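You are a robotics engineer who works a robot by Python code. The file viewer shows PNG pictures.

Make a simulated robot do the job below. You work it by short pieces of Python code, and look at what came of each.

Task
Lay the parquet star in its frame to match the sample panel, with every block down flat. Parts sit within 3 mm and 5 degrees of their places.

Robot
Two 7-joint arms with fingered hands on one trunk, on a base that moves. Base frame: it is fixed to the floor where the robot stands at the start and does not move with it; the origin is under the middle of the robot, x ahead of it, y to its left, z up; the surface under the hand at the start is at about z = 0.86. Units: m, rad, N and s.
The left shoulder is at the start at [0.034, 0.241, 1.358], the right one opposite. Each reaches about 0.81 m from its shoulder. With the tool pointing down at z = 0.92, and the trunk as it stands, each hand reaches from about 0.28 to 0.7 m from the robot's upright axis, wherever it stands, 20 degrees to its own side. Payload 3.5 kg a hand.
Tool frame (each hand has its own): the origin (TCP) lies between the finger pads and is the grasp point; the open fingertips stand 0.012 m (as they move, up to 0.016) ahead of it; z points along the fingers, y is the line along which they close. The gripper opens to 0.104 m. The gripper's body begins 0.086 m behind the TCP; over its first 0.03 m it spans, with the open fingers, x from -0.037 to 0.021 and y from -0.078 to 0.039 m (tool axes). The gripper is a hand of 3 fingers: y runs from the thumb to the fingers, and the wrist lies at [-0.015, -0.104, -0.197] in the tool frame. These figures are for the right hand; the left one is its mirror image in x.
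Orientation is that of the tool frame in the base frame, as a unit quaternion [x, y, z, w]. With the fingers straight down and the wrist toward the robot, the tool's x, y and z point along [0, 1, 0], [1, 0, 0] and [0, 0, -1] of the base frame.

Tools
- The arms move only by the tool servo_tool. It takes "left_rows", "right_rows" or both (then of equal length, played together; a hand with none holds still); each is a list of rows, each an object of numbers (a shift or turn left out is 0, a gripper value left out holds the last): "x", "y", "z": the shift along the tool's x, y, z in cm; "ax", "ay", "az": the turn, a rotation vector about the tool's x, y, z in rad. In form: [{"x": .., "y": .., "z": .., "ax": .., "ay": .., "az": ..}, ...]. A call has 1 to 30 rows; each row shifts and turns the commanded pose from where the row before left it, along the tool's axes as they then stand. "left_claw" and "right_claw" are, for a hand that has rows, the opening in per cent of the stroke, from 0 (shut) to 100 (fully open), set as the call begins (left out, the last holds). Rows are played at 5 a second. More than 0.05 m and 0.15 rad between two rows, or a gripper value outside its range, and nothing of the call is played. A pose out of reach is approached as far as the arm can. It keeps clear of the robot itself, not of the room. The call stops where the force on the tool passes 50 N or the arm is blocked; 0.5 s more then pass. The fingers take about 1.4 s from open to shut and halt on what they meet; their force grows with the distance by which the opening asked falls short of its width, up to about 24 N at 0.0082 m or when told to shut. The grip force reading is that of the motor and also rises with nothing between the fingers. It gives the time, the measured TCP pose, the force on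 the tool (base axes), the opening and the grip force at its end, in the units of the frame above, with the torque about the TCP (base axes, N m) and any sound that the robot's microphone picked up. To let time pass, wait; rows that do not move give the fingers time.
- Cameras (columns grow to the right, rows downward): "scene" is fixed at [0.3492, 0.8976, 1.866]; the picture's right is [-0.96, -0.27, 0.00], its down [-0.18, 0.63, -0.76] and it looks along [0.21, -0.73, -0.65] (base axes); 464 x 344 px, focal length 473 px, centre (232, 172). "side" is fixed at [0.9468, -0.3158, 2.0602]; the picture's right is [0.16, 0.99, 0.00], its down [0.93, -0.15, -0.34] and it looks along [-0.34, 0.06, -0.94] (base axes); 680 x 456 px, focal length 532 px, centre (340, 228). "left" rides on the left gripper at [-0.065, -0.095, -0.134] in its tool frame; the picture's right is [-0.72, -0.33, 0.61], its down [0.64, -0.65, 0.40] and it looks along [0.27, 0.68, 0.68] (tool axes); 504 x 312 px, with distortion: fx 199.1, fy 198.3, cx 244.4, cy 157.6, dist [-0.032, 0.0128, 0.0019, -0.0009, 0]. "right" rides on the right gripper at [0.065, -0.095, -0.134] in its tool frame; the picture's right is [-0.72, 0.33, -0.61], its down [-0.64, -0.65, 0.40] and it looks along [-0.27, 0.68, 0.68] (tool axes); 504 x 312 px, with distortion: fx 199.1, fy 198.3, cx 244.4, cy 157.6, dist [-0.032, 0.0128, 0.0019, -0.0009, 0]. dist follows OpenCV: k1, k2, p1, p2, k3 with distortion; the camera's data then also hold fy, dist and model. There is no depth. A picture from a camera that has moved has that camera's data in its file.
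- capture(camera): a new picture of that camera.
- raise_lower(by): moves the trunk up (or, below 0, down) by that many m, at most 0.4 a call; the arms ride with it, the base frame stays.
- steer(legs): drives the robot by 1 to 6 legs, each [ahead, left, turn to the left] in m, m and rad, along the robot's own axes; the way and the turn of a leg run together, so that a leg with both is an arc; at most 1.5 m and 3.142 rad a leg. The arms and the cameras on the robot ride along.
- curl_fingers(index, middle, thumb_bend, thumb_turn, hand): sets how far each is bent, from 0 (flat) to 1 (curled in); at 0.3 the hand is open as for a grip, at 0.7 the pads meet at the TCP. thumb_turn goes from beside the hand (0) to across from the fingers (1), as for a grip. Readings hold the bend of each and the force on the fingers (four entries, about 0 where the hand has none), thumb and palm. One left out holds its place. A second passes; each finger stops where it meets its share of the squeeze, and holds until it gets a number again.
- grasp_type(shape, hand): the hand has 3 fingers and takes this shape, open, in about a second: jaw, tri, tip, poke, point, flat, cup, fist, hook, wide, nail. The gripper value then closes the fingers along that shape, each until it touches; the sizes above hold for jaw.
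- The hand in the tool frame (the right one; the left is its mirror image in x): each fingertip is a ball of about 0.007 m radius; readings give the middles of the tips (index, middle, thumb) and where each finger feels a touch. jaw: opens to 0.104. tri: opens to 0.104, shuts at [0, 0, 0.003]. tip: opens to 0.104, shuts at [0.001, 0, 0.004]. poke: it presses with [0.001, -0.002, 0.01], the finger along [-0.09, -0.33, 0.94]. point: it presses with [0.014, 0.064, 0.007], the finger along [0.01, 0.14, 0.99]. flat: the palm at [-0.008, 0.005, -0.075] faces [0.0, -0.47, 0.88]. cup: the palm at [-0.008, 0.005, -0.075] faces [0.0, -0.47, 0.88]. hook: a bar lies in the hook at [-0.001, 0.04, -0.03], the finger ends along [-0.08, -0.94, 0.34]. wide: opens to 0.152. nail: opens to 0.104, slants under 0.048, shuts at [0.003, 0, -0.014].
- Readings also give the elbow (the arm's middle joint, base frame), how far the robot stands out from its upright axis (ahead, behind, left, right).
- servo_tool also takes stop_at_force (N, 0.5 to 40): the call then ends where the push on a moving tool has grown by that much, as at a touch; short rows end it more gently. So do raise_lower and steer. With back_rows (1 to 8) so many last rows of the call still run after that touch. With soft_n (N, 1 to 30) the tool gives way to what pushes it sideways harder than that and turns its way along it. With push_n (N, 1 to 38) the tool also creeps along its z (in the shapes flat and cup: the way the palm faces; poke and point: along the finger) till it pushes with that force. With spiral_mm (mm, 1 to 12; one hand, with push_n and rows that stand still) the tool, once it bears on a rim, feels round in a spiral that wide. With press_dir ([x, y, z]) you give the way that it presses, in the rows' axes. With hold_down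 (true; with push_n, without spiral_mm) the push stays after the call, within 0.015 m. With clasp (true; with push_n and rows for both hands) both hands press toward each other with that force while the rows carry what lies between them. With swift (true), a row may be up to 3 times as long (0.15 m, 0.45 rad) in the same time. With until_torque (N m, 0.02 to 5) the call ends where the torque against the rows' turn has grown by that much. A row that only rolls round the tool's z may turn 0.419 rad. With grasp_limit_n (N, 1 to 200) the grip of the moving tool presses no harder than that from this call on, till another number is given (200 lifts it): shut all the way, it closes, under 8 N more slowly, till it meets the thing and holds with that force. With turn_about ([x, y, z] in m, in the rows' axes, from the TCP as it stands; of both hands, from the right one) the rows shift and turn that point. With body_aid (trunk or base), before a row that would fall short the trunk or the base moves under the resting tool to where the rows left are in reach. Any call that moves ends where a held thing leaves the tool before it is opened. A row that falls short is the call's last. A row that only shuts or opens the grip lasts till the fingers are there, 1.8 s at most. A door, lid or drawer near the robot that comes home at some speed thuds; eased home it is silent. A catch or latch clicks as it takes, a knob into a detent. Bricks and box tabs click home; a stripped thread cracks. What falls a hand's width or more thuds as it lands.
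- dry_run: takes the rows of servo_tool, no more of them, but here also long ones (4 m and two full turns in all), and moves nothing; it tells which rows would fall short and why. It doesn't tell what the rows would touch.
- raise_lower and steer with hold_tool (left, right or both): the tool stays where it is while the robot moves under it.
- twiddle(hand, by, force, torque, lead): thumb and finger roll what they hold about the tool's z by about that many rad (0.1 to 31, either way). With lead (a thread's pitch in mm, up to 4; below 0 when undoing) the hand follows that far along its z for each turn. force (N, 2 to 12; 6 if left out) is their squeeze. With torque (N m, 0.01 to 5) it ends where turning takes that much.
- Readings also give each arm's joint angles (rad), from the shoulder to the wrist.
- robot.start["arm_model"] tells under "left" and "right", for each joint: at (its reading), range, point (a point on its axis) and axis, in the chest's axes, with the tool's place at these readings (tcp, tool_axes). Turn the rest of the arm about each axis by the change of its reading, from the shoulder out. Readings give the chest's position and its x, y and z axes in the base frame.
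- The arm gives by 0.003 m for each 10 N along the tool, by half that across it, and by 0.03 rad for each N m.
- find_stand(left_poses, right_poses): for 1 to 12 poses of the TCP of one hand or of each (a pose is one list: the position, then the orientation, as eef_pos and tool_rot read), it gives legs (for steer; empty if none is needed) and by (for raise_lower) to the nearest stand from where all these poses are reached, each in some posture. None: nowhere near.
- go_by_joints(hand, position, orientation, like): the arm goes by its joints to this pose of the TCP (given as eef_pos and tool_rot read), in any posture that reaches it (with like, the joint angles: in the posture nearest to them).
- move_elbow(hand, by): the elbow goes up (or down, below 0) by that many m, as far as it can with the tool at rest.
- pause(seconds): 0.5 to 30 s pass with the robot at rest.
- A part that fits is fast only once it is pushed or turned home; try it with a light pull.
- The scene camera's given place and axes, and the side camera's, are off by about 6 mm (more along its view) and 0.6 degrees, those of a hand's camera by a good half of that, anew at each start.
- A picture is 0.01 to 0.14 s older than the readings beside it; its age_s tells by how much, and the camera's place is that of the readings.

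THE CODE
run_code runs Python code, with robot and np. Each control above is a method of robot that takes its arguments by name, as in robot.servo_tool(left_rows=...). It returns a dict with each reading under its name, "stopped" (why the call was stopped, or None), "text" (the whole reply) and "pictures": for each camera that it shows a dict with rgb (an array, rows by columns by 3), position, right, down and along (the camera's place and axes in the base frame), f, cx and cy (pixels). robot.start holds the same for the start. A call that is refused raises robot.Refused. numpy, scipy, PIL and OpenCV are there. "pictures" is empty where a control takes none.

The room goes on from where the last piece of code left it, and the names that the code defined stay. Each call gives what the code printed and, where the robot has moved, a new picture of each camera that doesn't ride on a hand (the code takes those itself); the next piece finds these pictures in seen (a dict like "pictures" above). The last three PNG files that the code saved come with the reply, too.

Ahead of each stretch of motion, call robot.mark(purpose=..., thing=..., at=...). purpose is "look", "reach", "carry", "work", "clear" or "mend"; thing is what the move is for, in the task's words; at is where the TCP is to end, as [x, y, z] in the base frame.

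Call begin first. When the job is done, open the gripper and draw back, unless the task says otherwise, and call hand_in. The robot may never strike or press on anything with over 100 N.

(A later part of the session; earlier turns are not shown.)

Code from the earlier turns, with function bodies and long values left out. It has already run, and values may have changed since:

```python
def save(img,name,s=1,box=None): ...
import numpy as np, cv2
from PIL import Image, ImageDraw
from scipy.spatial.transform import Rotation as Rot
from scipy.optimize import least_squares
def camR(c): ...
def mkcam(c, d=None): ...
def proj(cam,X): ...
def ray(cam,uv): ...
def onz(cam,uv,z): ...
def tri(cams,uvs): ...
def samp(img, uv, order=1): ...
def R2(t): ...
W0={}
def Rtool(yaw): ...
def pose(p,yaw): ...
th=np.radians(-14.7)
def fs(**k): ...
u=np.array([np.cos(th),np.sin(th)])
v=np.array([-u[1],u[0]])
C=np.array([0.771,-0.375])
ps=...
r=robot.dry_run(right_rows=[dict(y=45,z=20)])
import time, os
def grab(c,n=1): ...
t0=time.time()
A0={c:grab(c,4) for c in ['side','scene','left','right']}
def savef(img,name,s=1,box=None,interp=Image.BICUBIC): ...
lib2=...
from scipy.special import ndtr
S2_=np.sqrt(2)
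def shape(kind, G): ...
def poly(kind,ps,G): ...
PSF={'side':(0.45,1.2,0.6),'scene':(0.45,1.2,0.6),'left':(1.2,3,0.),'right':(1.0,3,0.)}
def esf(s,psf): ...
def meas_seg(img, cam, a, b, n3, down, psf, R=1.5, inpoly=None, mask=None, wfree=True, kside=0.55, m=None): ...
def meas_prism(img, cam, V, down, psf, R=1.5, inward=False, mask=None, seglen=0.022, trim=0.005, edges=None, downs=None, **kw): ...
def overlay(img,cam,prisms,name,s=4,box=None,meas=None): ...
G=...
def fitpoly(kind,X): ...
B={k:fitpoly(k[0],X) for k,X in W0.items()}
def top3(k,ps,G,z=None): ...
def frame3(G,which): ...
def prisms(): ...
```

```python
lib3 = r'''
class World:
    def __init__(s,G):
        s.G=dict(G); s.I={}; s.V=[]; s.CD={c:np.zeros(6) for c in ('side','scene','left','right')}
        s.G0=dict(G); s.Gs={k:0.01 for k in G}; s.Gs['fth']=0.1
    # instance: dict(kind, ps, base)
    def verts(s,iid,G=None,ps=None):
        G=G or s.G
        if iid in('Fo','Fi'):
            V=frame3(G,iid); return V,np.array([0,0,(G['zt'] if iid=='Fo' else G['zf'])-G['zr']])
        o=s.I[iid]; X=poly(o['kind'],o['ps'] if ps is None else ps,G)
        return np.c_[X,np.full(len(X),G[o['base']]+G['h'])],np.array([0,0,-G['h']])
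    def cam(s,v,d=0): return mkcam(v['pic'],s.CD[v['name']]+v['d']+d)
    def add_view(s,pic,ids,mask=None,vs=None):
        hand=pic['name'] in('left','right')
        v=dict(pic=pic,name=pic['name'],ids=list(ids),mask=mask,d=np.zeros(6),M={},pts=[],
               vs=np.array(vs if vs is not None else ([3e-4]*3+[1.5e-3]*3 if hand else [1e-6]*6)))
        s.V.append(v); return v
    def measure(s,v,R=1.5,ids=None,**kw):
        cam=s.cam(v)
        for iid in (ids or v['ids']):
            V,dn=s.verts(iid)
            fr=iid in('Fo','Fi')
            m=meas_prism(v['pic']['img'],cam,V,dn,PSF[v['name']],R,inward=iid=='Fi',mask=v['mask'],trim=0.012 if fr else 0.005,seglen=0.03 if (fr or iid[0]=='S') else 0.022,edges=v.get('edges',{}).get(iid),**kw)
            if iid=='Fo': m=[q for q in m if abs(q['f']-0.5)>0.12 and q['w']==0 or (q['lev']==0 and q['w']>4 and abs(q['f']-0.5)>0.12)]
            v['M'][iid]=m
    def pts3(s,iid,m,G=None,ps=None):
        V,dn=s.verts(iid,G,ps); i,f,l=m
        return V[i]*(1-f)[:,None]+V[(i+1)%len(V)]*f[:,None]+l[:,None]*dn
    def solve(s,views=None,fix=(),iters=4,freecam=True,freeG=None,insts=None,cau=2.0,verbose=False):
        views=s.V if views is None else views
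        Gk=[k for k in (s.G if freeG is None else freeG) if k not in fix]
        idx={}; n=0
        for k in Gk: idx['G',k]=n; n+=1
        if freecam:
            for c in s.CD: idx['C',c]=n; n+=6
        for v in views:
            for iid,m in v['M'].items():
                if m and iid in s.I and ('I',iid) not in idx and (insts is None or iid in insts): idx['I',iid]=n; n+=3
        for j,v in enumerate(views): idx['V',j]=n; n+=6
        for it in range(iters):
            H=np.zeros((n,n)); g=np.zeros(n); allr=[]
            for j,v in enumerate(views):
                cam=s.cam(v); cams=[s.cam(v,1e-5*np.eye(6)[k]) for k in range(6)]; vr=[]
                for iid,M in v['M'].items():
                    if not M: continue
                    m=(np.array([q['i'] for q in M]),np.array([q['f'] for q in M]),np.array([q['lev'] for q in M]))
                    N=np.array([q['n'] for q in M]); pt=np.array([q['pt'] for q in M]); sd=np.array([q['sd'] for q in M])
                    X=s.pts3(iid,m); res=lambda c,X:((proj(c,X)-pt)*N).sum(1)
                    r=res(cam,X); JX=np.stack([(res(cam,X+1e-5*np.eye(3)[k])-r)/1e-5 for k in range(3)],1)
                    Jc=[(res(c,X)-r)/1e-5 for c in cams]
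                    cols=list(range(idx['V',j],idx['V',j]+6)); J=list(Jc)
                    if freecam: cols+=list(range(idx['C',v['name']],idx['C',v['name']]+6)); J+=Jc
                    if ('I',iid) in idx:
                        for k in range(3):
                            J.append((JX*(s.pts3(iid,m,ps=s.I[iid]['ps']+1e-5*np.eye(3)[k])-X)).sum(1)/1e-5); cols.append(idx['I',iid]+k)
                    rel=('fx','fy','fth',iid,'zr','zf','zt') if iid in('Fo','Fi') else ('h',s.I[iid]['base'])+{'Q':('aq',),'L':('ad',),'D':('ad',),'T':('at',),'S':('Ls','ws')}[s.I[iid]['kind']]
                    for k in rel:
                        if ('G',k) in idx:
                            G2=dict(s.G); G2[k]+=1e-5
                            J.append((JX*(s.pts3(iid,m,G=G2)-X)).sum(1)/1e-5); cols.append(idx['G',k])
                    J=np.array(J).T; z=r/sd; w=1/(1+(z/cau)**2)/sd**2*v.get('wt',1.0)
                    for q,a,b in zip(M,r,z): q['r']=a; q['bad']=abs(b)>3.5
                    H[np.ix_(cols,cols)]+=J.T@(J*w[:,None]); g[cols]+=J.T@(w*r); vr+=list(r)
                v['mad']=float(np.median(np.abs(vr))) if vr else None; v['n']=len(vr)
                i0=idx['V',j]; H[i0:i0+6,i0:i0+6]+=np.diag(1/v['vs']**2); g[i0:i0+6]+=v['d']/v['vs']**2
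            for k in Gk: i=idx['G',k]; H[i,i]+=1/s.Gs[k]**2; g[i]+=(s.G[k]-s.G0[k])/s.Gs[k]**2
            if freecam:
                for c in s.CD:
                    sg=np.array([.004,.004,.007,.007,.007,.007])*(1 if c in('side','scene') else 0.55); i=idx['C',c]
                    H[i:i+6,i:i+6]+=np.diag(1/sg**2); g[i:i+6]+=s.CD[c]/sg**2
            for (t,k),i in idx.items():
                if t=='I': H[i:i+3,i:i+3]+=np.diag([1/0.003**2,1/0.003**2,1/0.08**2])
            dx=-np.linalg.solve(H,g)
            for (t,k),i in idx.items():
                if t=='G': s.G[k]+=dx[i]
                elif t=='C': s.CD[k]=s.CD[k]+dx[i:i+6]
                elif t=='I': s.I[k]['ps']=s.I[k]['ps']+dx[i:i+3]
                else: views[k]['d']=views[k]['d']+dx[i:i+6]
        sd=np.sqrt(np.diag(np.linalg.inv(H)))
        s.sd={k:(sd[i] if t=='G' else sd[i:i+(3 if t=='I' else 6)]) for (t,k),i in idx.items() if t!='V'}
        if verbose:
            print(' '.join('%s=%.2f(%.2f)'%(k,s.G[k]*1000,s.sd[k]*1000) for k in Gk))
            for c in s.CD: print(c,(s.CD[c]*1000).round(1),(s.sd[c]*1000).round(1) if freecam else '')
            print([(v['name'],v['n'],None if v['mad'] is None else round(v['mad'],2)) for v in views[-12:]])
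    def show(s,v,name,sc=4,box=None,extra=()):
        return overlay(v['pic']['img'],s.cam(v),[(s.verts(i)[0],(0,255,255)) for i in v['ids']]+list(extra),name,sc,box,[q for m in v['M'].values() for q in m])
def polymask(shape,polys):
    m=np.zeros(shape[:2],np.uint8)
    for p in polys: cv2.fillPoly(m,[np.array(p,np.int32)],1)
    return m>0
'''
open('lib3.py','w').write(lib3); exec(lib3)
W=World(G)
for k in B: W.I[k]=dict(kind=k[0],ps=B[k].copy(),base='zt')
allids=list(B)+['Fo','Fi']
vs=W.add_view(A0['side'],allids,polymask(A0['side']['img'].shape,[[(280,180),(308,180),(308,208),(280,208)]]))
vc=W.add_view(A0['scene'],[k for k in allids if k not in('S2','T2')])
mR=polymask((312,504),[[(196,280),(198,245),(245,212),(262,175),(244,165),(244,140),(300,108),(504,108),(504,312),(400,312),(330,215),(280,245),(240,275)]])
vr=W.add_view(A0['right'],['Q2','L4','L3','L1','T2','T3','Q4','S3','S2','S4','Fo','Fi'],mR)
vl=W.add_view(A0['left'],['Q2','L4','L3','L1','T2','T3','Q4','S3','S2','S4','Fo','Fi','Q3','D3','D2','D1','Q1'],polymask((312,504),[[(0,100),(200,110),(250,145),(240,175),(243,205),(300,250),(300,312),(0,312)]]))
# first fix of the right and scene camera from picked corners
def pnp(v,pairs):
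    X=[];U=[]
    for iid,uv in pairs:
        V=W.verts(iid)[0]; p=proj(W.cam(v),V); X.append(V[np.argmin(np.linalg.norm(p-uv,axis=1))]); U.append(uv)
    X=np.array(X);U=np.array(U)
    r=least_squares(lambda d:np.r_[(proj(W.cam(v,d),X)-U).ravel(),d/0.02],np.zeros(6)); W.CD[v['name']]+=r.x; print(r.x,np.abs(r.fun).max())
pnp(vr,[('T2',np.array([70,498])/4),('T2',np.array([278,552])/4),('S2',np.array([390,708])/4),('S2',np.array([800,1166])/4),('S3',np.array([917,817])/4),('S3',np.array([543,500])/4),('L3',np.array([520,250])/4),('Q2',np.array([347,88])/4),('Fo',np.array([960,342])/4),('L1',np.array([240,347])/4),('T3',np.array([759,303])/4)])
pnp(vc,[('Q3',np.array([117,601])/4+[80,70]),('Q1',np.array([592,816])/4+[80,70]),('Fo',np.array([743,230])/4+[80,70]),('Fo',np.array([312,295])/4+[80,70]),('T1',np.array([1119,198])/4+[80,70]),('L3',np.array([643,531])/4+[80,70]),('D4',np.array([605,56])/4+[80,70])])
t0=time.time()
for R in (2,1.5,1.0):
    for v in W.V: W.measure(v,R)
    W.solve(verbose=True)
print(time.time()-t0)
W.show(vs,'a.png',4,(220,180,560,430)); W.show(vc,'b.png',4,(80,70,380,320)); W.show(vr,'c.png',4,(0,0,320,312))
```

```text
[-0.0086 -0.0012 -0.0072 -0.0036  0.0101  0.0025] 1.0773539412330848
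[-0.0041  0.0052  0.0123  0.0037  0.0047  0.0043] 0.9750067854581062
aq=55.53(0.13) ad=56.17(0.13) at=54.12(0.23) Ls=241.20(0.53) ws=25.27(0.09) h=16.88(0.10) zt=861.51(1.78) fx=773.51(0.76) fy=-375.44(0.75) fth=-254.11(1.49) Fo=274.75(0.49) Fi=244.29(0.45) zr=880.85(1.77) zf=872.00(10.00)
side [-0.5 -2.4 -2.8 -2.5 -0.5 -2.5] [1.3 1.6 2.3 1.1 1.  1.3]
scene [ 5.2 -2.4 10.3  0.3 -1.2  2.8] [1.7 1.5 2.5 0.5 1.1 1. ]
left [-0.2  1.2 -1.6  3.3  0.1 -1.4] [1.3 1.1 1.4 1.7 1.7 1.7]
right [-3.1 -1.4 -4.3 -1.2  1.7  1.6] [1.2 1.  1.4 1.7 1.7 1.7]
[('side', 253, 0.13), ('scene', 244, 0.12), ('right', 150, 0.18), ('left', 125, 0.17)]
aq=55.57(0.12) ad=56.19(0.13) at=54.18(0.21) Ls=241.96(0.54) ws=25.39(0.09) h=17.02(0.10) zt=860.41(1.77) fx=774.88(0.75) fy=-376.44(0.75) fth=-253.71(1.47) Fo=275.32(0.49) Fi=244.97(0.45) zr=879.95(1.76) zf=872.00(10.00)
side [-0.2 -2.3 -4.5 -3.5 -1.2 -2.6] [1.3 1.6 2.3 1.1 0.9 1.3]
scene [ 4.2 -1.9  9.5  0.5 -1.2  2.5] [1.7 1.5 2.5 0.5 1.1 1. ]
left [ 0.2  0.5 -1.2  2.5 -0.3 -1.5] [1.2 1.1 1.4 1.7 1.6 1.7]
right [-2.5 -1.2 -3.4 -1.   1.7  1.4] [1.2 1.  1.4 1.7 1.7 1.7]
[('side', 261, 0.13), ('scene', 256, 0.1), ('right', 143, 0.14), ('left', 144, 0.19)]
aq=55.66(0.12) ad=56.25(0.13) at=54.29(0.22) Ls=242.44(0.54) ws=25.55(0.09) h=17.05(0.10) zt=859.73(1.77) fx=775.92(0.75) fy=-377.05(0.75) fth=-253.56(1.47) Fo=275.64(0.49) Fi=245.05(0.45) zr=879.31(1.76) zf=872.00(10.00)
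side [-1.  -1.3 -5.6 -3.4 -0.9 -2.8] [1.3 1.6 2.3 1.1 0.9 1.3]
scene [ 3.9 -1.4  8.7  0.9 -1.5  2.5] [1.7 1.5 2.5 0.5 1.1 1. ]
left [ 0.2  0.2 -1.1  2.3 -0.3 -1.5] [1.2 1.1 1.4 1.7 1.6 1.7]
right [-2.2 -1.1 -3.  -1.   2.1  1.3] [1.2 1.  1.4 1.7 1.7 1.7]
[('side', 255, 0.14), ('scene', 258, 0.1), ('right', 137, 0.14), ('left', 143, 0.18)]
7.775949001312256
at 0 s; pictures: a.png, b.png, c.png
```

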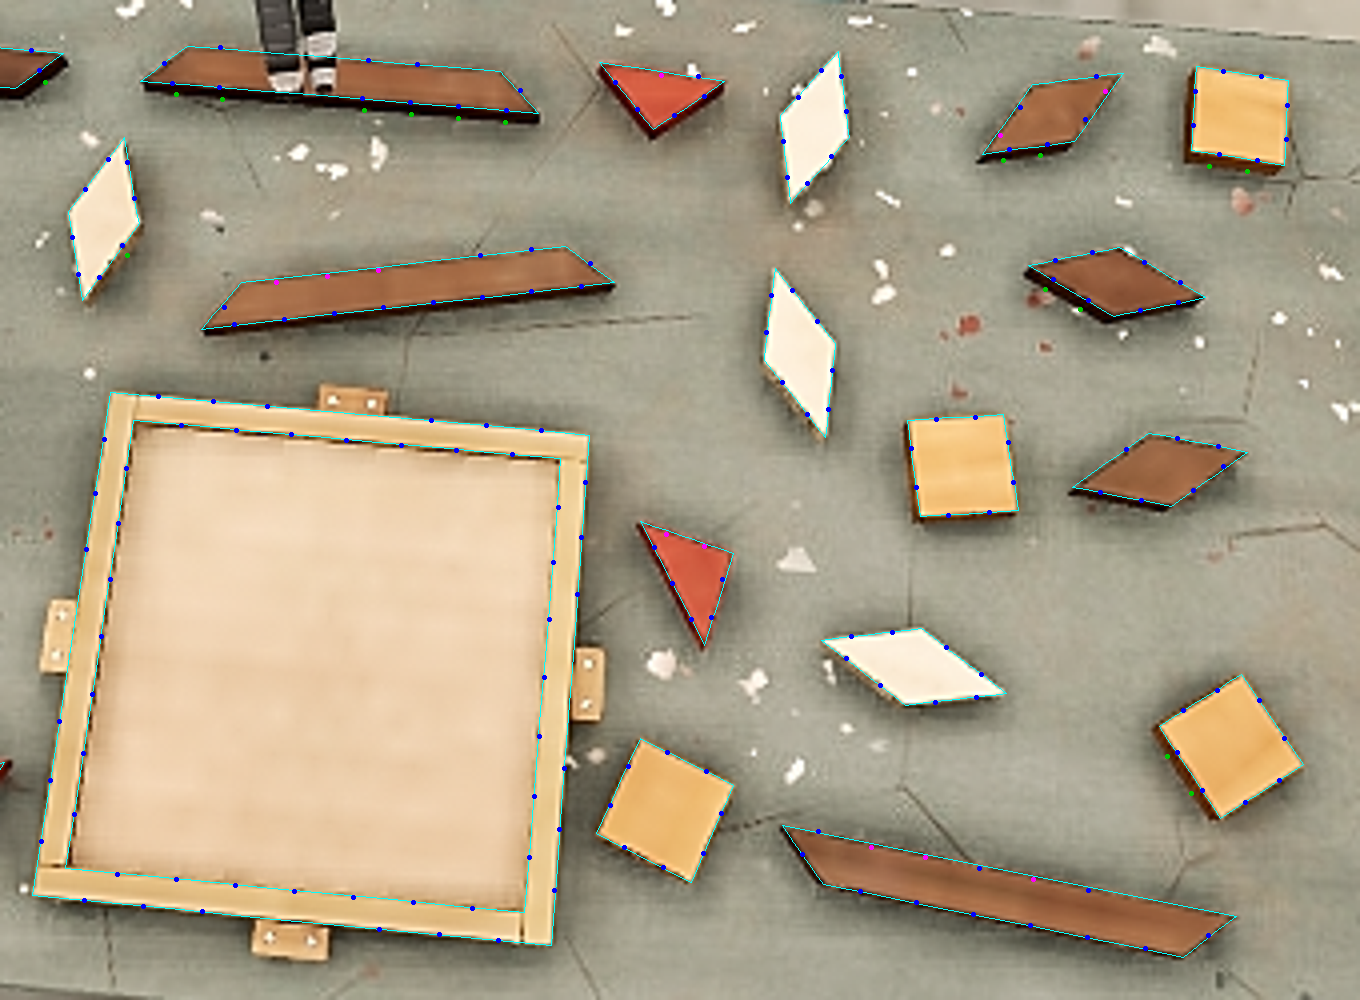

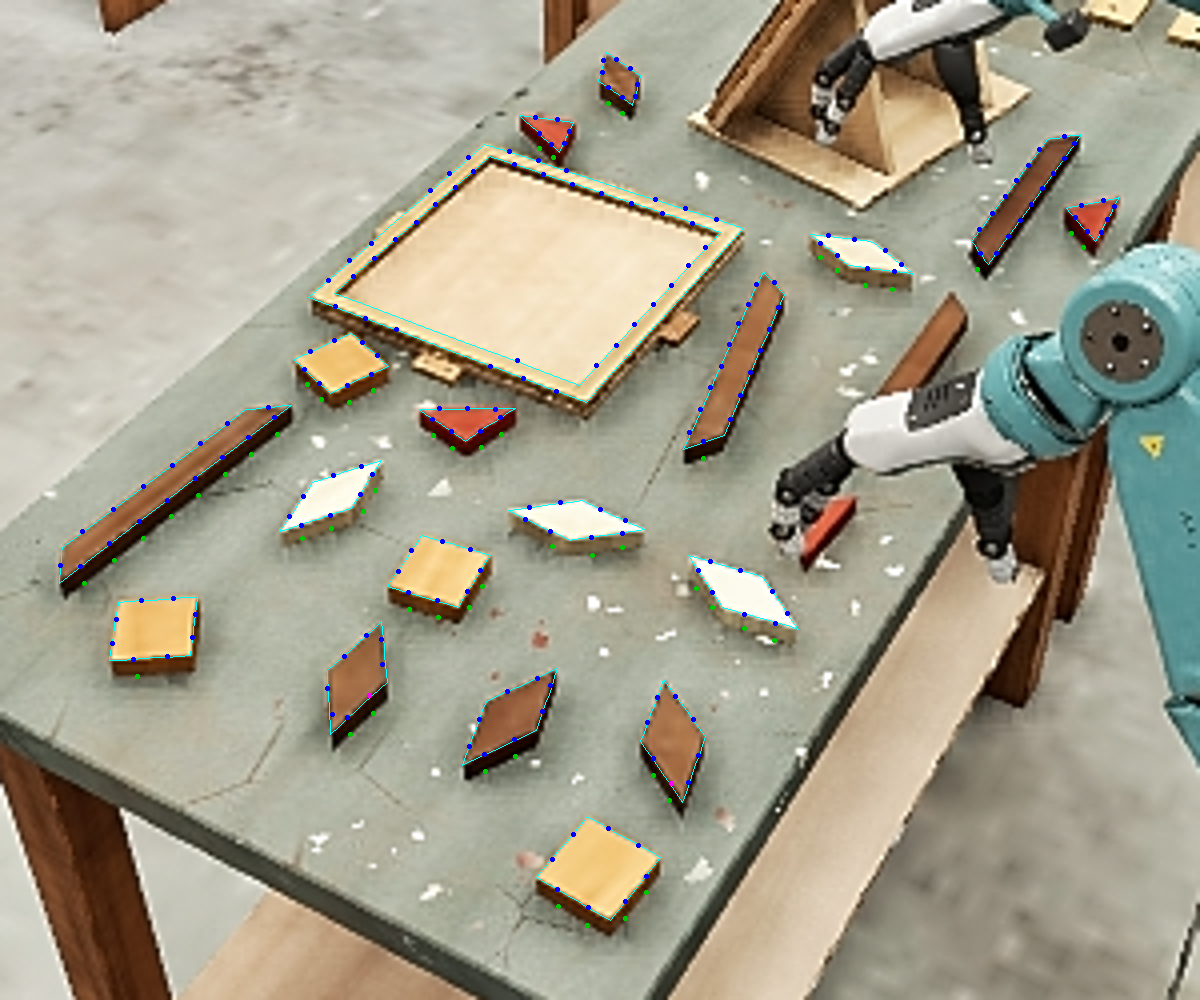

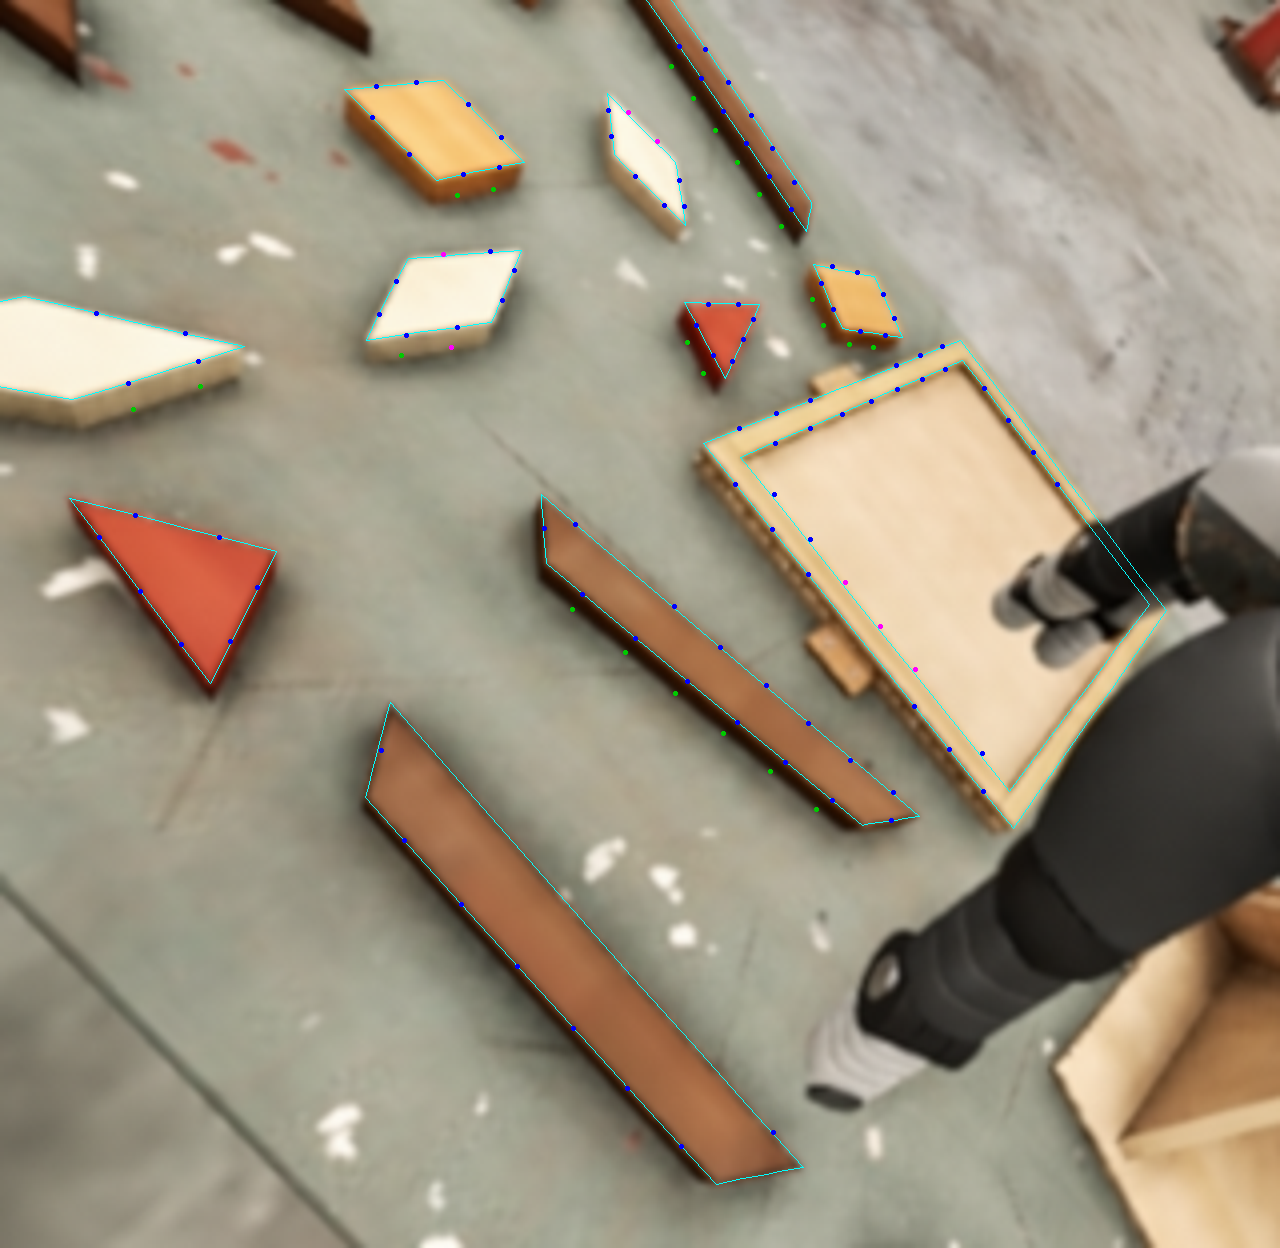

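```python
lib3=lib3.replace("np.diag([1/0.003**2,1/0.003**2,1/0.08**2])","np.diag([1/0.02**2,1/0.02**2,1/0.3**2])")
open('lib3.py','w').write(lib3); Wold=W; exec(lib3); W=World(G); W.__dict__.update(Wold.__dict__)
def score(v,psf,gam):
    cam=W.cam(v); img=255*(np.clip(v['pic']['img'],0,255)/255)**gam; out=[]
    for iid in [k for k in v['ids'] if k[0] in 'QLDT'][:14]:
        V,dn=W.verts(iid)
        for q in meas_prism(img,cam,V,dn,psf,1.0,mask=v['mask'],m=3.0 if v['name'] in('side','scene') else 4.0):
            if q['lev']==0: out.append(q['rms']/np.linalg.norm(q['col'][0]-q['col'][2]))
    return np.median(out),len(out)
for v in (vs,vc):
    for gam in (1,):
        for psf in [(0.35,1.0,0.5),(0.45,1.2,0.6),(0.45,1.0,1.0),(0.45,1.2,0.3),(0.35,1.2,0.3),(0.55,1.0,1.5),(0.3,1.2,0.0),(0.55,1.2,1.0),(0.45,1.6,0.5)]:
            print(v['name'],gam,psf,score(v,psf,gam))
for v in (vr,vl):
    for gam in (1,2.2):
        for psf in [(0.8,3,0),(1.0,3,0),(1.2,3,0),(1.4,3,0)]:
            print(v['name'],gam,psf,score(v,psf,gam))
```

```text
side 1 (0.35, 1.0, 0.5) (np.float64(0.08010146794779542), 107)
side 1 (0.45, 1.2, 0.6) (np.float64(0.07943891796661966), 107)
side 1 (0.45, 1.0, 1.0) (np.float64(0.08075186028409236), 107)
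side 1 (0.45, 1.2, 0.3) (np.float64(0.079865135979525), 107)
side 1 (0.35, 1.2, 0.3) (np.float64(0.07906716384706589), 107)
side 1 (0.55, 1.0, 1.5) (np.float64(0.08207412851010956), 107)
side 1 (0.3, 1.2, 0.0) (np.float64(0.0764721863354396), 107)
side 1 (0.55, 1.2, 1.0) (np.float64(0.08868089901524431), 107)
side 1 (0.45, 1.6, 0.5) (np.float64(0.08156984904823848), 107)
scene 1 (0.35, 1.0, 0.5) (np.float64(0.07877899684520444), 109)
scene 1 (0.45, 1.2, 0.6) (np.float64(0.08211578400749671), 109)
scene 1 (0.45, 1.0, 1.0) (np.float64(0.08453179195299922), 109)
scene 1 (0.45, 1.2, 0.3) (np.float64(0.07790650964181316), 109)
scene 1 (0.35, 1.2, 0.3) (np.float64(0.07735148431390498), 109)
scene 1 (0.55, 1.0, 1.5) (np.float64(0.0876033815830286), 109)
scene 1 (0.3, 1.2, 0.0) (np.float64(0.07380764930395685), 110)
scene 1 (0.55, 1.2, 1.0) (np.float64(0.08860303121797548), 109)
scene 1 (0.45, 1.6, 0.5) (np.float64(0.08561283723000704), 109)
right 1 (0.8, 3, 0) (np.float64(0.03015864596904146), 50)
right 1 (1.0, 3, 0) (np.float64(0.028806173438763127), 50)
right 1 (1.2, 3, 0) (np.float64(0.028763544006045458), 48)
right 1 (1.4, 3, 0) (np.float64(0.02968780506060862), 48)
right 2.2 (0.8, 3, 0) (np.float64(0.02321233649885235), 50)
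right 2.2 (1.0, 3, 0) (np.float64(0.022168491971533102), 50)
right 2.2 (1.2, 3, 0) (np.float64(0.025226877937011182), 48)
right 2.2 (1.4, 3, 0) (np.float64(0.027311260718538066), 48)
left 1 (0.8, 3, 0) (np.float64(0.04375014584077664), 91)
left 1 (1.0, 3, 0) (np.float64(0.037084249658790557), 89)
left 1 (1.2, 3, 0) (np.float64(0.03405860958195048), 83)
left 1 (1.4, 3, 0) (np.float64(0.03240272032124985), 81)
left 2.2 (0.8, 3, 0) (np.float64(0.03552450157422631), 89)
left 2.2 (1.0, 3, 0) (np.float64(0.028741324806115676), 89)
left 2.2 (1.2, 3, 0) (np.float64(0.02765751215447428), 83)
left 2.2 (1.4, 3, 0) (np.float64(0.028009906693808685), 80)
at 0 s; pictures: none, as the robot has not moved
```

```python
try:
    import matplotlib; matplotlib.use('Agg'); import matplotlib.pyplot as plt; HAVE=True
except Exception as e: HAVE=False; print(e)
def profile(v,iid,i,m=6):
    cam=W.cam(v); V,dn=W.verts(iid); a,b=V[i],V[(i+1)%len(V)]; L=np.linalg.norm(b-a); t=(b-a)/L; n3=np.cross(t,[0,0,1])
    img=v['pic']['img']; H,Wd=img.shape[:2]; xx,yy=np.meshgrid(np.arange(Wd),np.arange(H)); q=np.stack([xx+.5,yy+.5],-1)
    X=onz(cam,q,V[0,2]); al=(X-a)@t; s=(X-a)@n3*1000
    ok=(al>0.2*L)&(al<0.8*L)&(abs(s)<12)
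    return s[ok],img[ok]
def plotprofs(items,name):
    im=Image.new('RGB',(1500,1000),'white'); d=ImageDraw.Draw(im)
    for k,(v,iid,i) in enumerate(items):
        s,y=profile(v,iid,i); ox,oy=(k%3)*500,(k//3)*330
        for mm in range(-12,13,2): d.line([(ox+250+mm*20,oy),(ox+250+mm*20,oy+300)],fill=(0,0,0) if mm==0 else (225,225,225))
        for c,col in enumerate(['red','green','blue']):
            for a,b in zip(s,y[:,c]): x=ox+250+a*20; yy=oy+300-b; d.ellipse([x-1,yy-1,x+1,yy+1],fill=col)
        d.text((ox+10,oy+5),'%s %s %d'%(v['name'],iid,i),fill='black')
    im.save(name)
plotprofs([(vs,'S3',0),(vs,'S3',2),(vs,'S4',2),(vs,'Q4',0),(vs,'L4',0),(vs,'Fi',0),(vr,'S2',0),(vr,'S2',2),(vr,'T2',0)],'a.png')
```

```text
No module named 'matplotlib'
at 0 s; pictures: a.png
```

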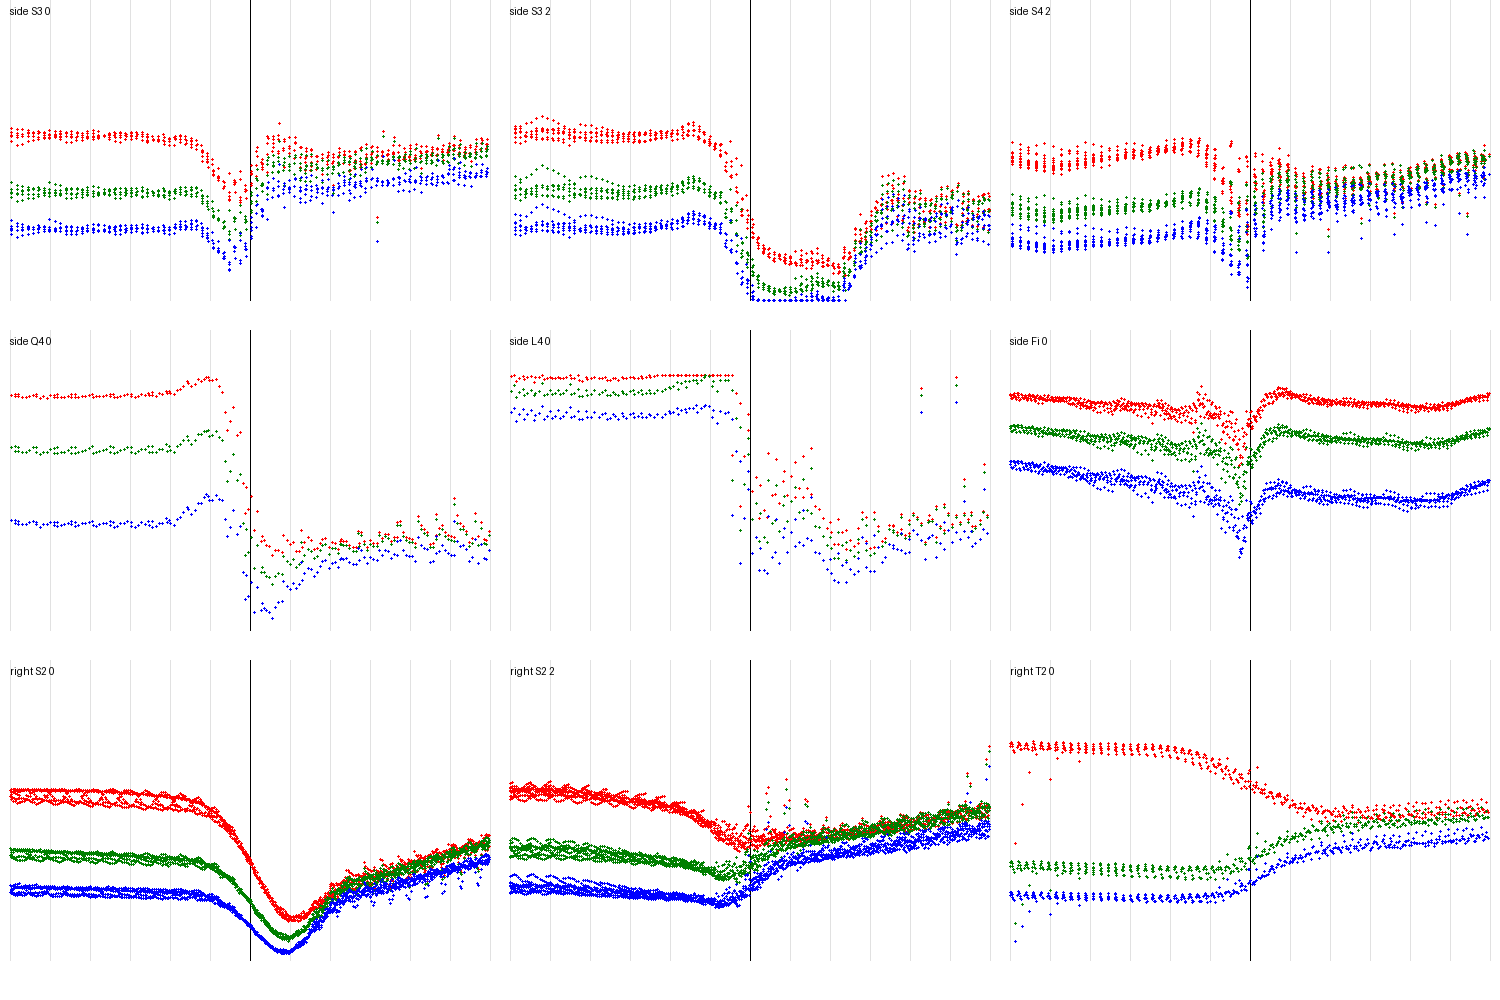

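```python
PSF.update(side=(0.4,1.2,0.3),scene=(0.4,1.2,0.3),right=(1.05,3,0.),left=(1.3,3,0.))
for R in (1.2,1.0):
    for v_ in W.V: W.measure(v_,R)
    W.solve(verbose=(R==1.0))
import re
st=robot.start
def dr(p):
    d=np.array(p)-np.array(st['right_eef_pos'])
    r=robot.dry_run(right_rows=[dict(x=d[1]*100,y=d[0]*100,z=-d[2]*100)])
    return r['text'].split('\n')[0]
t0=time.time()
for z in (0.88,):
    for x in np.arange(0.60,0.92,0.02):
        t=dr([x,-0.255,z]); m=re.search(r'short by ([\d.]+)',t)
        print(round(x,2),z,m and m.group(1),t[t.find('rad;'):][:150] if m else t[:60])
print(time.time()-t0)
```

```text
aq=55.83(0.21) ad=56.54(0.22) at=54.54(0.27) Ls=243.04(0.92) ws=25.63(0.12) h=17.29(0.11) zt=858.69(2.23) fx=777.87(2.14) fy=-377.92(1.81) fth=-253.15(2.05) Fo=276.24(0.98) Fi=245.22(0.88) zr=878.37(2.19) zf=872.00(10.00)
side [-1.7  2.6 -8.2 -1.6 -0.7 -3.1] [2.  2.2 3.7 1.1 1.  1.9]
scene [ 3.4 -1.8  6.2  0.6 -2.   2.3] [2.5 1.8 4.3 0.5 1.6 1.3]
left [ 0.4 -0.1 -0.2  2.6 -0.4 -1.8] [1.5 1.5 1.9 1.9 1.7 1.9]
right [-1.8 -1.2 -2.2 -1.   2.7  1.2] [1.5 1.5 1.9 1.8 1.8 1.9]
[('side', 259, 0.14), ('scene', 263, 0.1), ('right', 139, 0.17), ('left', 137, 0.22)]
0.6 0.88 None every row is in reach
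0.62 0.88 None every row is in reach
0.64 0.88 None every row is in reach
0.66 0.88 0.011 rad; the last pose is in reach with the trunk moved by -0.1 m; with body_aid the robot looks for a place from which the rows are in reach)
0.68 0.88 0.03 rad; the last pose is in reach with the trunk moved by -0.15 m; with body_aid the robot looks for a place from which the rows are in reach)
0.7 0.88 0.049 rad; the last pose is in reach with the trunk moved by -0.2 m; with body_aid the robot looks for a place from which the rows are in reach)
0.72 0.88 0.068 rad; the last pose is in reach with the trunk moved by -0.2 m; with body_aid the robot looks for a place from which the rows are in reach)
0.74 0.88 0.087 rad; the last pose is in reach with the trunk moved by -0.25 m; with body_aid the robot looks for a place from which the rows are in reach)
0.76 0.88 0.105 rad; the last pose is in reach with the trunk moved by -0.3 m; with body_aid the robot looks for a place from which the rows are in reach)
0.78 0.88 0.124 rad; the last pose is in reach with the trunk moved by -0.35 m; with body_aid the robot looks for a place from which the rows are in reach)
0.8 0.88 0.142 rad; the last pose is in reach with the trunk moved by -0.3 m; with body_aid the robot looks for a place from which the rows are in reach)
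0.82 0.88 0.161 rad; the last pose is in reach with the trunk moved by -0.35 m; with body_aid the robot looks for a place from which the rows are in reach)
0.84 0.88 0.18 rad; the last pose is in reach with the trunk moved by -0.45 m; with body_aid the robot looks for a place from which the rows are in reach)
0.86 0.88 0.199 rad; no clear posture reaches the last pose from here; it does with the base 0.1 m ahead and 0.0 to the left and the trunk moved by -0.3; with body_ai
0.88 0.88 0.217 rad; no clear posture reaches the last pose from here; it does with the base 0.2 m ahead and 0.0 to the left and the trunk moved by -0.15; with body_a
0.9 0.88 0.238 rad; no clear posture reaches the last pose from here; it does with the base 0.2 m ahead and 0.0 to the left and the trunk moved by -0.3; with body_ai
0.92 0.88 0.255 rad; no clear posture reaches the last pose from here; it does with the base 0.2 m ahead and 0.0 to the left and the trunk moved by -0.3; with body_ai
9.083743333816528
at 0 s; pictures: scene, side
```

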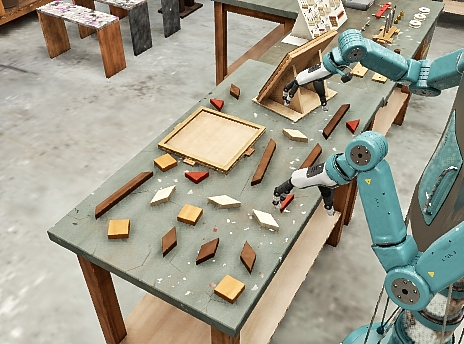

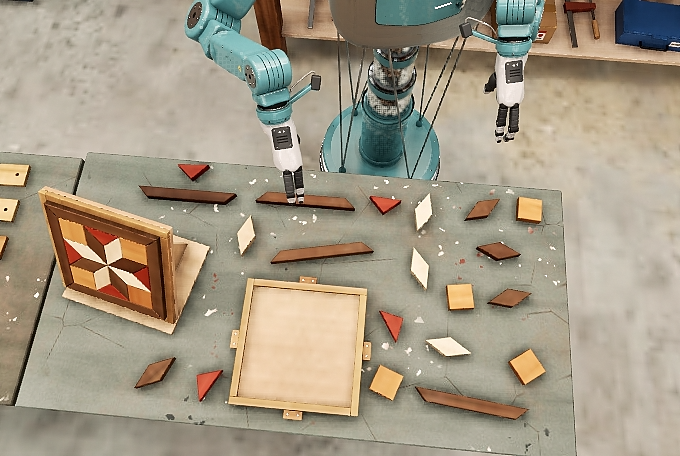

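```python
lib4 = r'''
def skew(w): return np.array([[0,-w[2],w[1]],[w[2],0,-w[0]],[-w[1],w[0],0]])
class Arm:
    def __init__(s,m):
        s.q0=np.array(m['at']); s.rg=np.array(m['range']); s.pt=np.array(m['point']); s.ax=np.array(m['axis']); s.ax/=np.linalg.norm(s.ax,axis=1)[:,None]
        s.tcp=np.array(m['tcp']); U,_,V=np.linalg.svd(np.array(m['tool_axes']).T); s.Rt=U@V; s.K=[skew(a) for a in s.ax]; s.K2=[k@k for k in s.K]
    def fk(s,q):
        R=np.eye(3); t=np.zeros(3); P=[];A=[]
        for i in range(7):
            P.append(R@s.pt[i]+t); A.append(R@s.ax[i]); d=q[i]-s.q0[i]
            Ri=np.eye(3)+np.sin(d)*s.K[i]+(1-np.cos(d))*s.K2[i]
            t=t+R@(s.pt[i]-Ri@s.pt[i]); R=R@Ri
        return R@s.tcp+t,R@s.Rt,np.array(P),np.array(A)
    def ik(s,p,R,q,ch,n=60,mg=0.05,elb=None):
        # p,R in base frame; ch=(pos,Rchest); elb: wanted elbow height
        pc=ch[1].T@(p-ch[0]); Rc=ch[1].T@R; q=np.array(q,float); up=ch[1][2]
        for it in range(n):
            x,Rx,P,A=s.fk(q); e=np.r_[pc-x,0.2*Rot.from_matrix(Rc@Rx.T).as_rotvec()]
            J=np.vstack([np.cross(A,x-P).T,0.2*A.T]); ee=np.linalg.norm(e); done=ee<2e-4
            if elb is not None:
                Je=np.r_[np.cross(A[:3],P[3]-P[:3])@up,0,0,0,0]; er=elb-(P[3]@up+ch[0][2]); k=0.1 if it<n*0.7 else 0
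                J=np.vstack([J,k*Je]); e=np.r_[e,k*er]; done=done and (abs(er)<0.003 or k==0)
            if done: break
            fr=np.ones(7)
            for _ in range(3):
                Jf=J*fr; dq=Jf.T@np.linalg.solve(Jf@Jf.T+1e-4*np.eye(len(e)),e)
                bad=((q<=s.rg[:,0]+mg+1e-6)&(dq<0))|((q>=s.rg[:,1]-mg-1e-6)&(dq>0))
                if not bad.any(): break
                fr[bad]=0
            dq*=min(1,0.4/(np.abs(dq).max()+1e-9)); q=np.clip(q+dq,s.rg[:,0]+mg,s.rg[:,1]-mg)
        return q,ee,(P@ch[1].T+ch[0])
def Rtool(yaw):
    y=np.array([np.cos(yaw),np.sin(yaw),0]); z=np.array([0,0,-1.]); return np.array([np.cross(y,z),y,z]).T
def wrap(a): return (a+np.pi)%(2*np.pi)-np.pi
'''
open('lib4.py','w').write(lib4); exec(lib4)
ARM={h:Arm(st['arm_model'][h]) for h in('left','right')}
ch0=(np.array(st['chest position']),np.array(st['chest axes']).T)
x,Rx,Pj,_=ARM['right'].fk(np.array(st['right_joint angles'])); print(ch0[1]@x+ch0[0],st['right_eef_pos'],Pj@ch0[1].T+ch0[0])
th=W.G['fth']; u=np.array([np.cos(th),np.sin(th)]); v=np.array([-u[1],u[0]]); UV=np.array([u,v])
def plane(cam,a,b):
    n=np.cross(ray(cam,np.array(a,float)),ray(cam,np.array(b,float))); return n/np.linalg.norm(n),cam['p']
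n1,p1=plane(W.cam(vl),(352,237),(504,200)); n2,p2=plane(W.cam(vc),np.array((790,1296))/4+[40,20],np.array((1205,772))/4+[40,20])
savef(A0['left']['img'],'a.png',4,(250,130,504,312)); savef(A0['scene']['img'],'b.png',5,(200,150,464,344))
print('table corners',onz(W.cam(vs),np.array([(220,57),(1403,152),(1443,815),(38,688)])/2.5+[0,130],W.G['zt'])[:,:2]@UV.T)
pb=onz(W.cam(vs),np.array([(192,722),(852,955),(1077,428)])/6+[30,175],0.865); print('panel base',pb[:,:2]@UV.T)
for a,b in [((855,315),(998,135)),((92,66),(1180,40))]:
    X=tri([W.cam(vs),W.cam(vc)],[np.array(a)/6+[30,175],np.array(b)/4+[40,20]]); print('panel top',X,UV@X[:2])
for k in B: print(k,UV@W.I[k]['ps'][:2],np.degrees(wrap(W.I[k]['ps'][2]-th)).round(1))
print(UV@[W.G['fx'],W.G['fy']])
```

```text
[ 0.4598 -0.3302  1.0867] [0.4609, -0.3313, 1.0853] [[ 0.0328 -0.173   1.3583]
 [ 0.0328 -0.24    1.3583]
 [ 0.0525 -0.3041  1.2976]
 [ 0.1263 -0.4504  1.1614]
 [ 0.2124 -0.428   1.1909]
 [ 0.3551 -0.3455  1.2838]
 [ 0.3883 -0.3455  1.24  ]]
table corners [[ 0.416  -0.7684]
 [ 0.413   0.4288]
 [ 1.0216  0.4309]
 [ 1.0299 -0.7701]]
panel base [[ 0.7857 -0.7312]
 [ 0.8501 -0.4616]
 [ 0.6377 -0.414 ]]
panel top [ 0.5602 -0.574   1.124 ] [ 0.6861 -0.4154]
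panel top [ 0.4332 -0.8145  1.1203] [ 0.6234 -0.6801]
T1 [ 0.4489 -0.4884] 2.9
S1 [ 0.5136 -0.4918] 0.1
S2 [ 0.5013 -0.1994] -179.8
T2 [ 0.4956 -0.0067] -4.1
L1 [0.5069 0.0883] -14.0
D1 [0.4854 0.231 ] -54.4
Q1 [0.4763 0.3441] -94.4
L2 [ 0.6039 -0.3299] 175.0
S3 [ 0.629  -0.1467] -168.1
L3 [0.6486 0.085 ] -161.4
D2 [0.5891 0.2686] -95.8
Q2 [0.7072 0.1798] 8.6
D3 [0.6995 0.2922] -73.6
T3 [0.7809 0.033 ] 121.3
L4 [0.823  0.1545] -101.0
Q3 [0.8496 0.3277] 125.2
Q4 [0.9112 0.0228] -111.2
S4 [0.9388 0.2056] -5.7
D4 [ 0.9371 -0.4808] 134.9
T4 [ 0.9458 -0.3684] -118.6
[ 0.8477 -0.1711]
at 0 s; pictures: a.png, b.png
```

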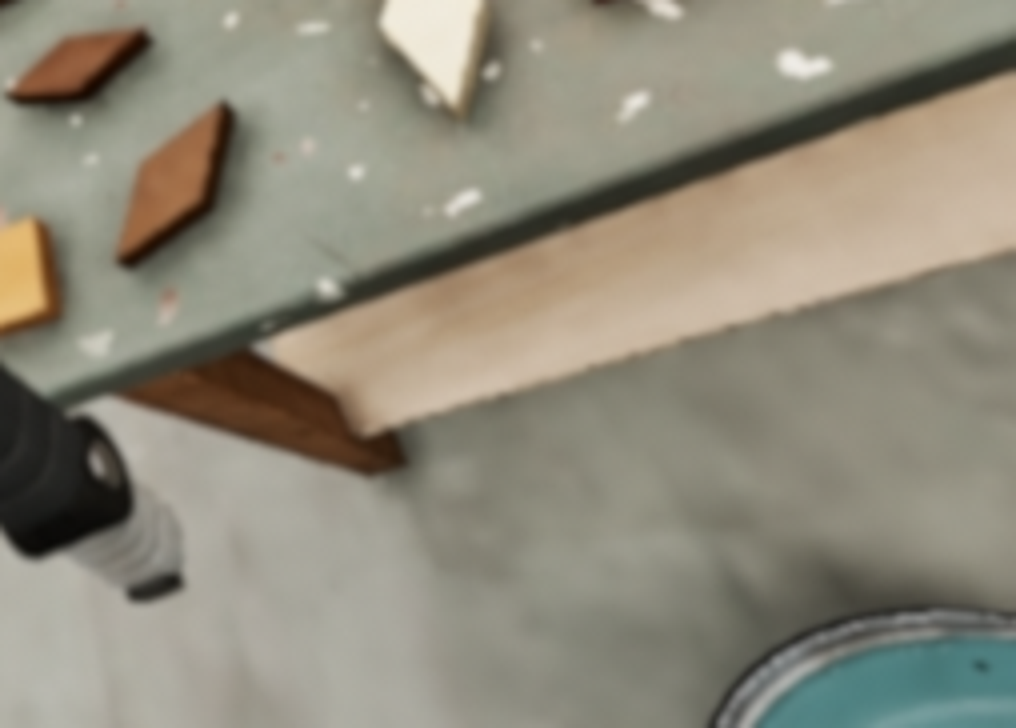

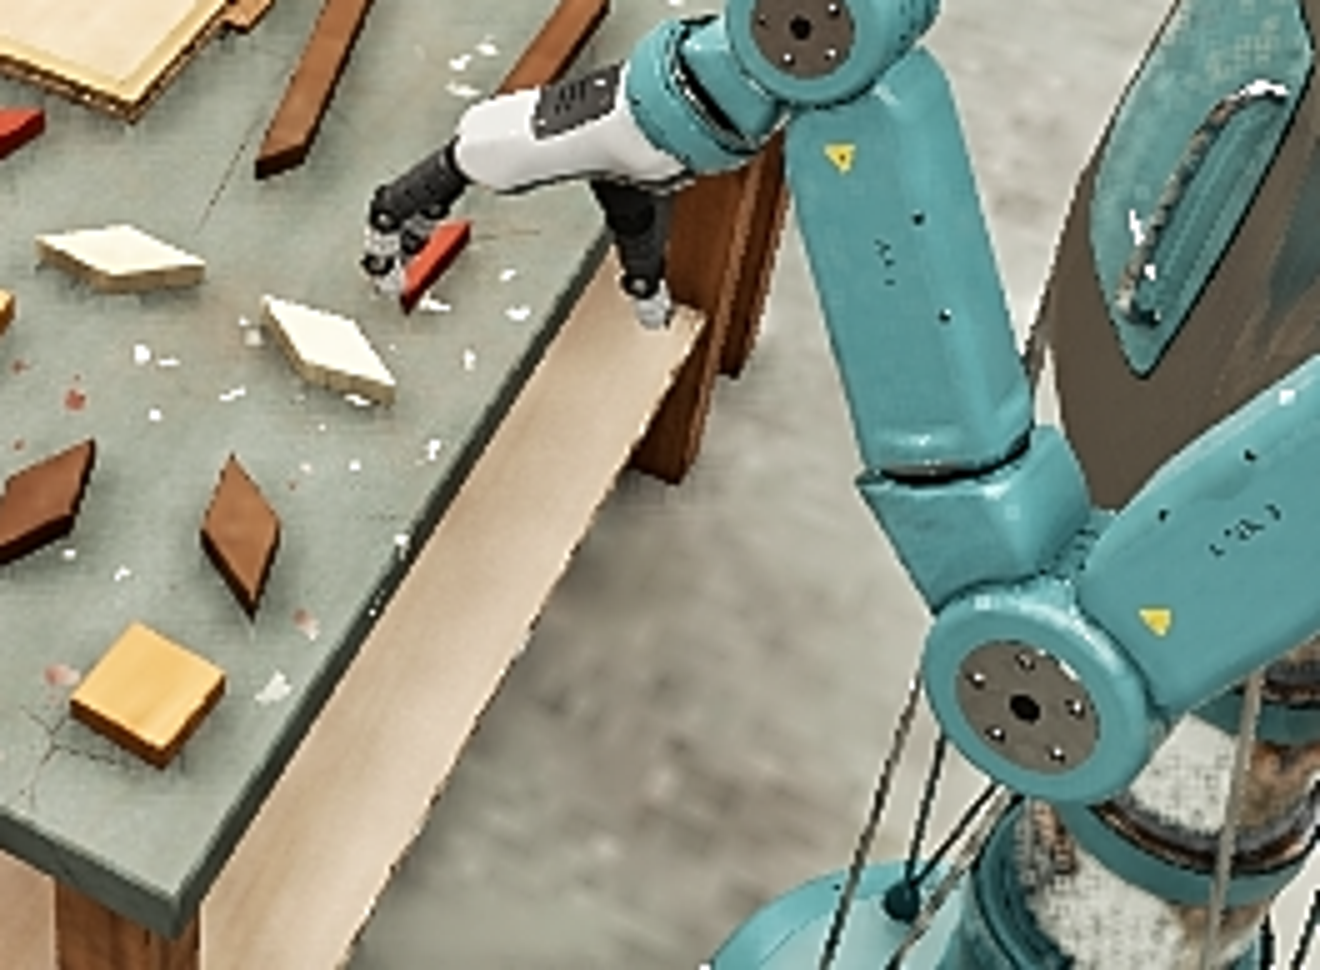

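```python
n1,p1=plane(W.cam(vl),np.array((365,436))/4+[250,130],np.array((1010,252))/4+[250,130]); n2,p2=plane(W.cam(vc),np.array((352,968))/5+[200,150],np.array((703,315))/5+[200,150])
for vv in (0.3,0,-0.3):
    X=np.linalg.solve(np.array([n1,n2,np.r_[v,0]]),[n1@p1,n2@p2,vv]); print('shelf',X,UV@X[:2])
def w3(uu,vv,z): return np.r_[uu*u+vv*v,z]
def chest_guess(bu,bv,hd,b):
    xs=np.interp(b,[-0.45,-0.35,-0.3,-0.2,-0.1,0],[0.165,0.12,0.09,0.035,0.02,0.0128]); pit=np.interp(b,[-0.45,-0.3,-0.2,0],[0.45,0.25,0.1,0.038])
    Rz=Rot.from_euler('z',th+hd).as_matrix()
    return (w3(bu,bv,1.359+b)+Rz@[xs,0,0],Rz@Rot.from_euler('y',pit).as_matrix())
qr0=np.array(st['right_joint angles'])
def yawrange(h,ch,p,q0,step=10):
    # continuous range of headings (table frame) from the natural one
    sh=ARM[h].pt[1]@ch[1].T+ch[0]; y0=np.arctan2(p[1]-sh[1],p[0]-sh[0]); y0=np.radians(round(np.degrees(wrap(y0-th))/step)*step)
    q,e,Pj=ARM[h].ik(p,Rtool(th+y0),q0,ch,100)
    if e>1e-3: return None
    out=[]
    for sg in(-1,1):
        qq=q.copy(); k=0
        while k<220/step:
            q2,e,Pj=ARM[h].ik(p,Rtool(th+y0+sg*np.radians(step*(k+1))),qq,ch,25)
            if e>1e-3: break
            qq=q2;k+=1
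        out.append(int(round(np.degrees(y0)+sg*step*k)))
    return out
fu,fv=UV@[W.G['fx'],W.G['fy']]
pts={'far':(fu+.11,fv),'near':(fu-.11,fv),'Lside':(fu,fv+.11),'Rside':(fu,fv-.11),'farR':(fu+.07,fv-.07)}
pts.update({k:tuple(UV@W.I[k]['ps'][:2]) for k in('Q3','S4','Q1','T2','S2','T1','T4','D4')})
t0=time.time()
for bu,bv,hd,b in [(0.17,0.05,45,-0.2),(0.17,0.0,60,-0.2),(0.17,0.0,60,-0.1),(0.17,0.05,30,-0.3),(0.17,0.0,45,-0.3)]:
    ch=chest_guess(bu,bv,np.radians(hd),b); sh=ARM['right'].pt[1]@ch[1].T+ch[0]
    print((bu,bv,hd,b),UV@sh[:2],{k:yawrange('right',ch,w3(*p,0.895),qr0) for k,p in pts.items()})
print(time.time()-t0)
```

```text
shelf [ 0.5757  0.161  -0.0974] [0.517 0.3  ]
shelf [ 0.4701 -0.1216  0.0843] [ 0.4856 -0.    ]
shelf [ 0.3645 -0.4042  0.266 ] [ 0.4541 -0.3   ]
(0.17, 0.05, 45, -0.2) [ 0.3789 -0.0812] {'far': [-90, 60], 'near': [-70, 190], 'Lside': [-130, 180], 'Rside': [-150, 90], 'farR': [-110, 70], 'Q3': [-20, 90], 'S4': [-30, 70], 'Q1': [-30, 280], 'T2': None, 'S2': None, 'T1': [-120, 60], 'T4': [-80, 10], 'D4': None}
(0.17, 0.0, 60, -0.2) [ 0.4057 -0.0727] {'far': [-110, 70], 'near': [-50, 160], 'Lside': [-150, 200], 'Rside': [-100, 110], 'farR': [-130, 80], 'Q3': [-40, 100], 'S4': [-50, 90], 'Q1': [-50, 290], 'T2': None, 'S2': None, 'T1': [-120, 50], 'T4': [-100, 20], 'D4': [-70, -20]}
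(0.17, 0.0, 60, -0.1) [ 0.3983 -0.0857] {'far': [-90, 60], 'near': [-230, 210], 'Lside': [-170, 190], 'Rside': [-150, 90], 'farR': [-110, 60], 'Q3': [-20, 90], 'S4': [-30, 70], 'Q1': [0, 270], 'T2': None, 'S2': None, 'T1': None, 'T4': [-80, 10], 'D4': None}
(0.17, 0.05, 30, -0.3) [ 0.385  -0.1036] {'far': [-100, 70], 'near': [-40, 210], 'Lside': [-130, 160], 'Rside': [-130, 110], 'farR': [-120, 80], 'Q3': [-20, 90], 'S4': [-30, 70], 'Q1': [-10, 220], 'T2': None, 'S2': None, 'T1': [-100, 50], 'T4': [-90, 30], 'D4': [-70, -10]}
(0.17, 0.0, 45, -0.3) [ 0.4174 -0.0927] {'far': [-120, 80], 'near': None, 'Lside': [-100, 180], 'Rside': [-70, 100], 'farR': [-70, 90], 'Q3': [-30, 110], 'S4': [-50, 90], 'Q1': [-50, 280], 'T2': None, 'S2': None, 'T1': [-110, 40], 'T4': [-110, 40], 'D4': [-90, 0]}
7.486807823181152
at 0 s; pictures: none, as the robot has not moved
```

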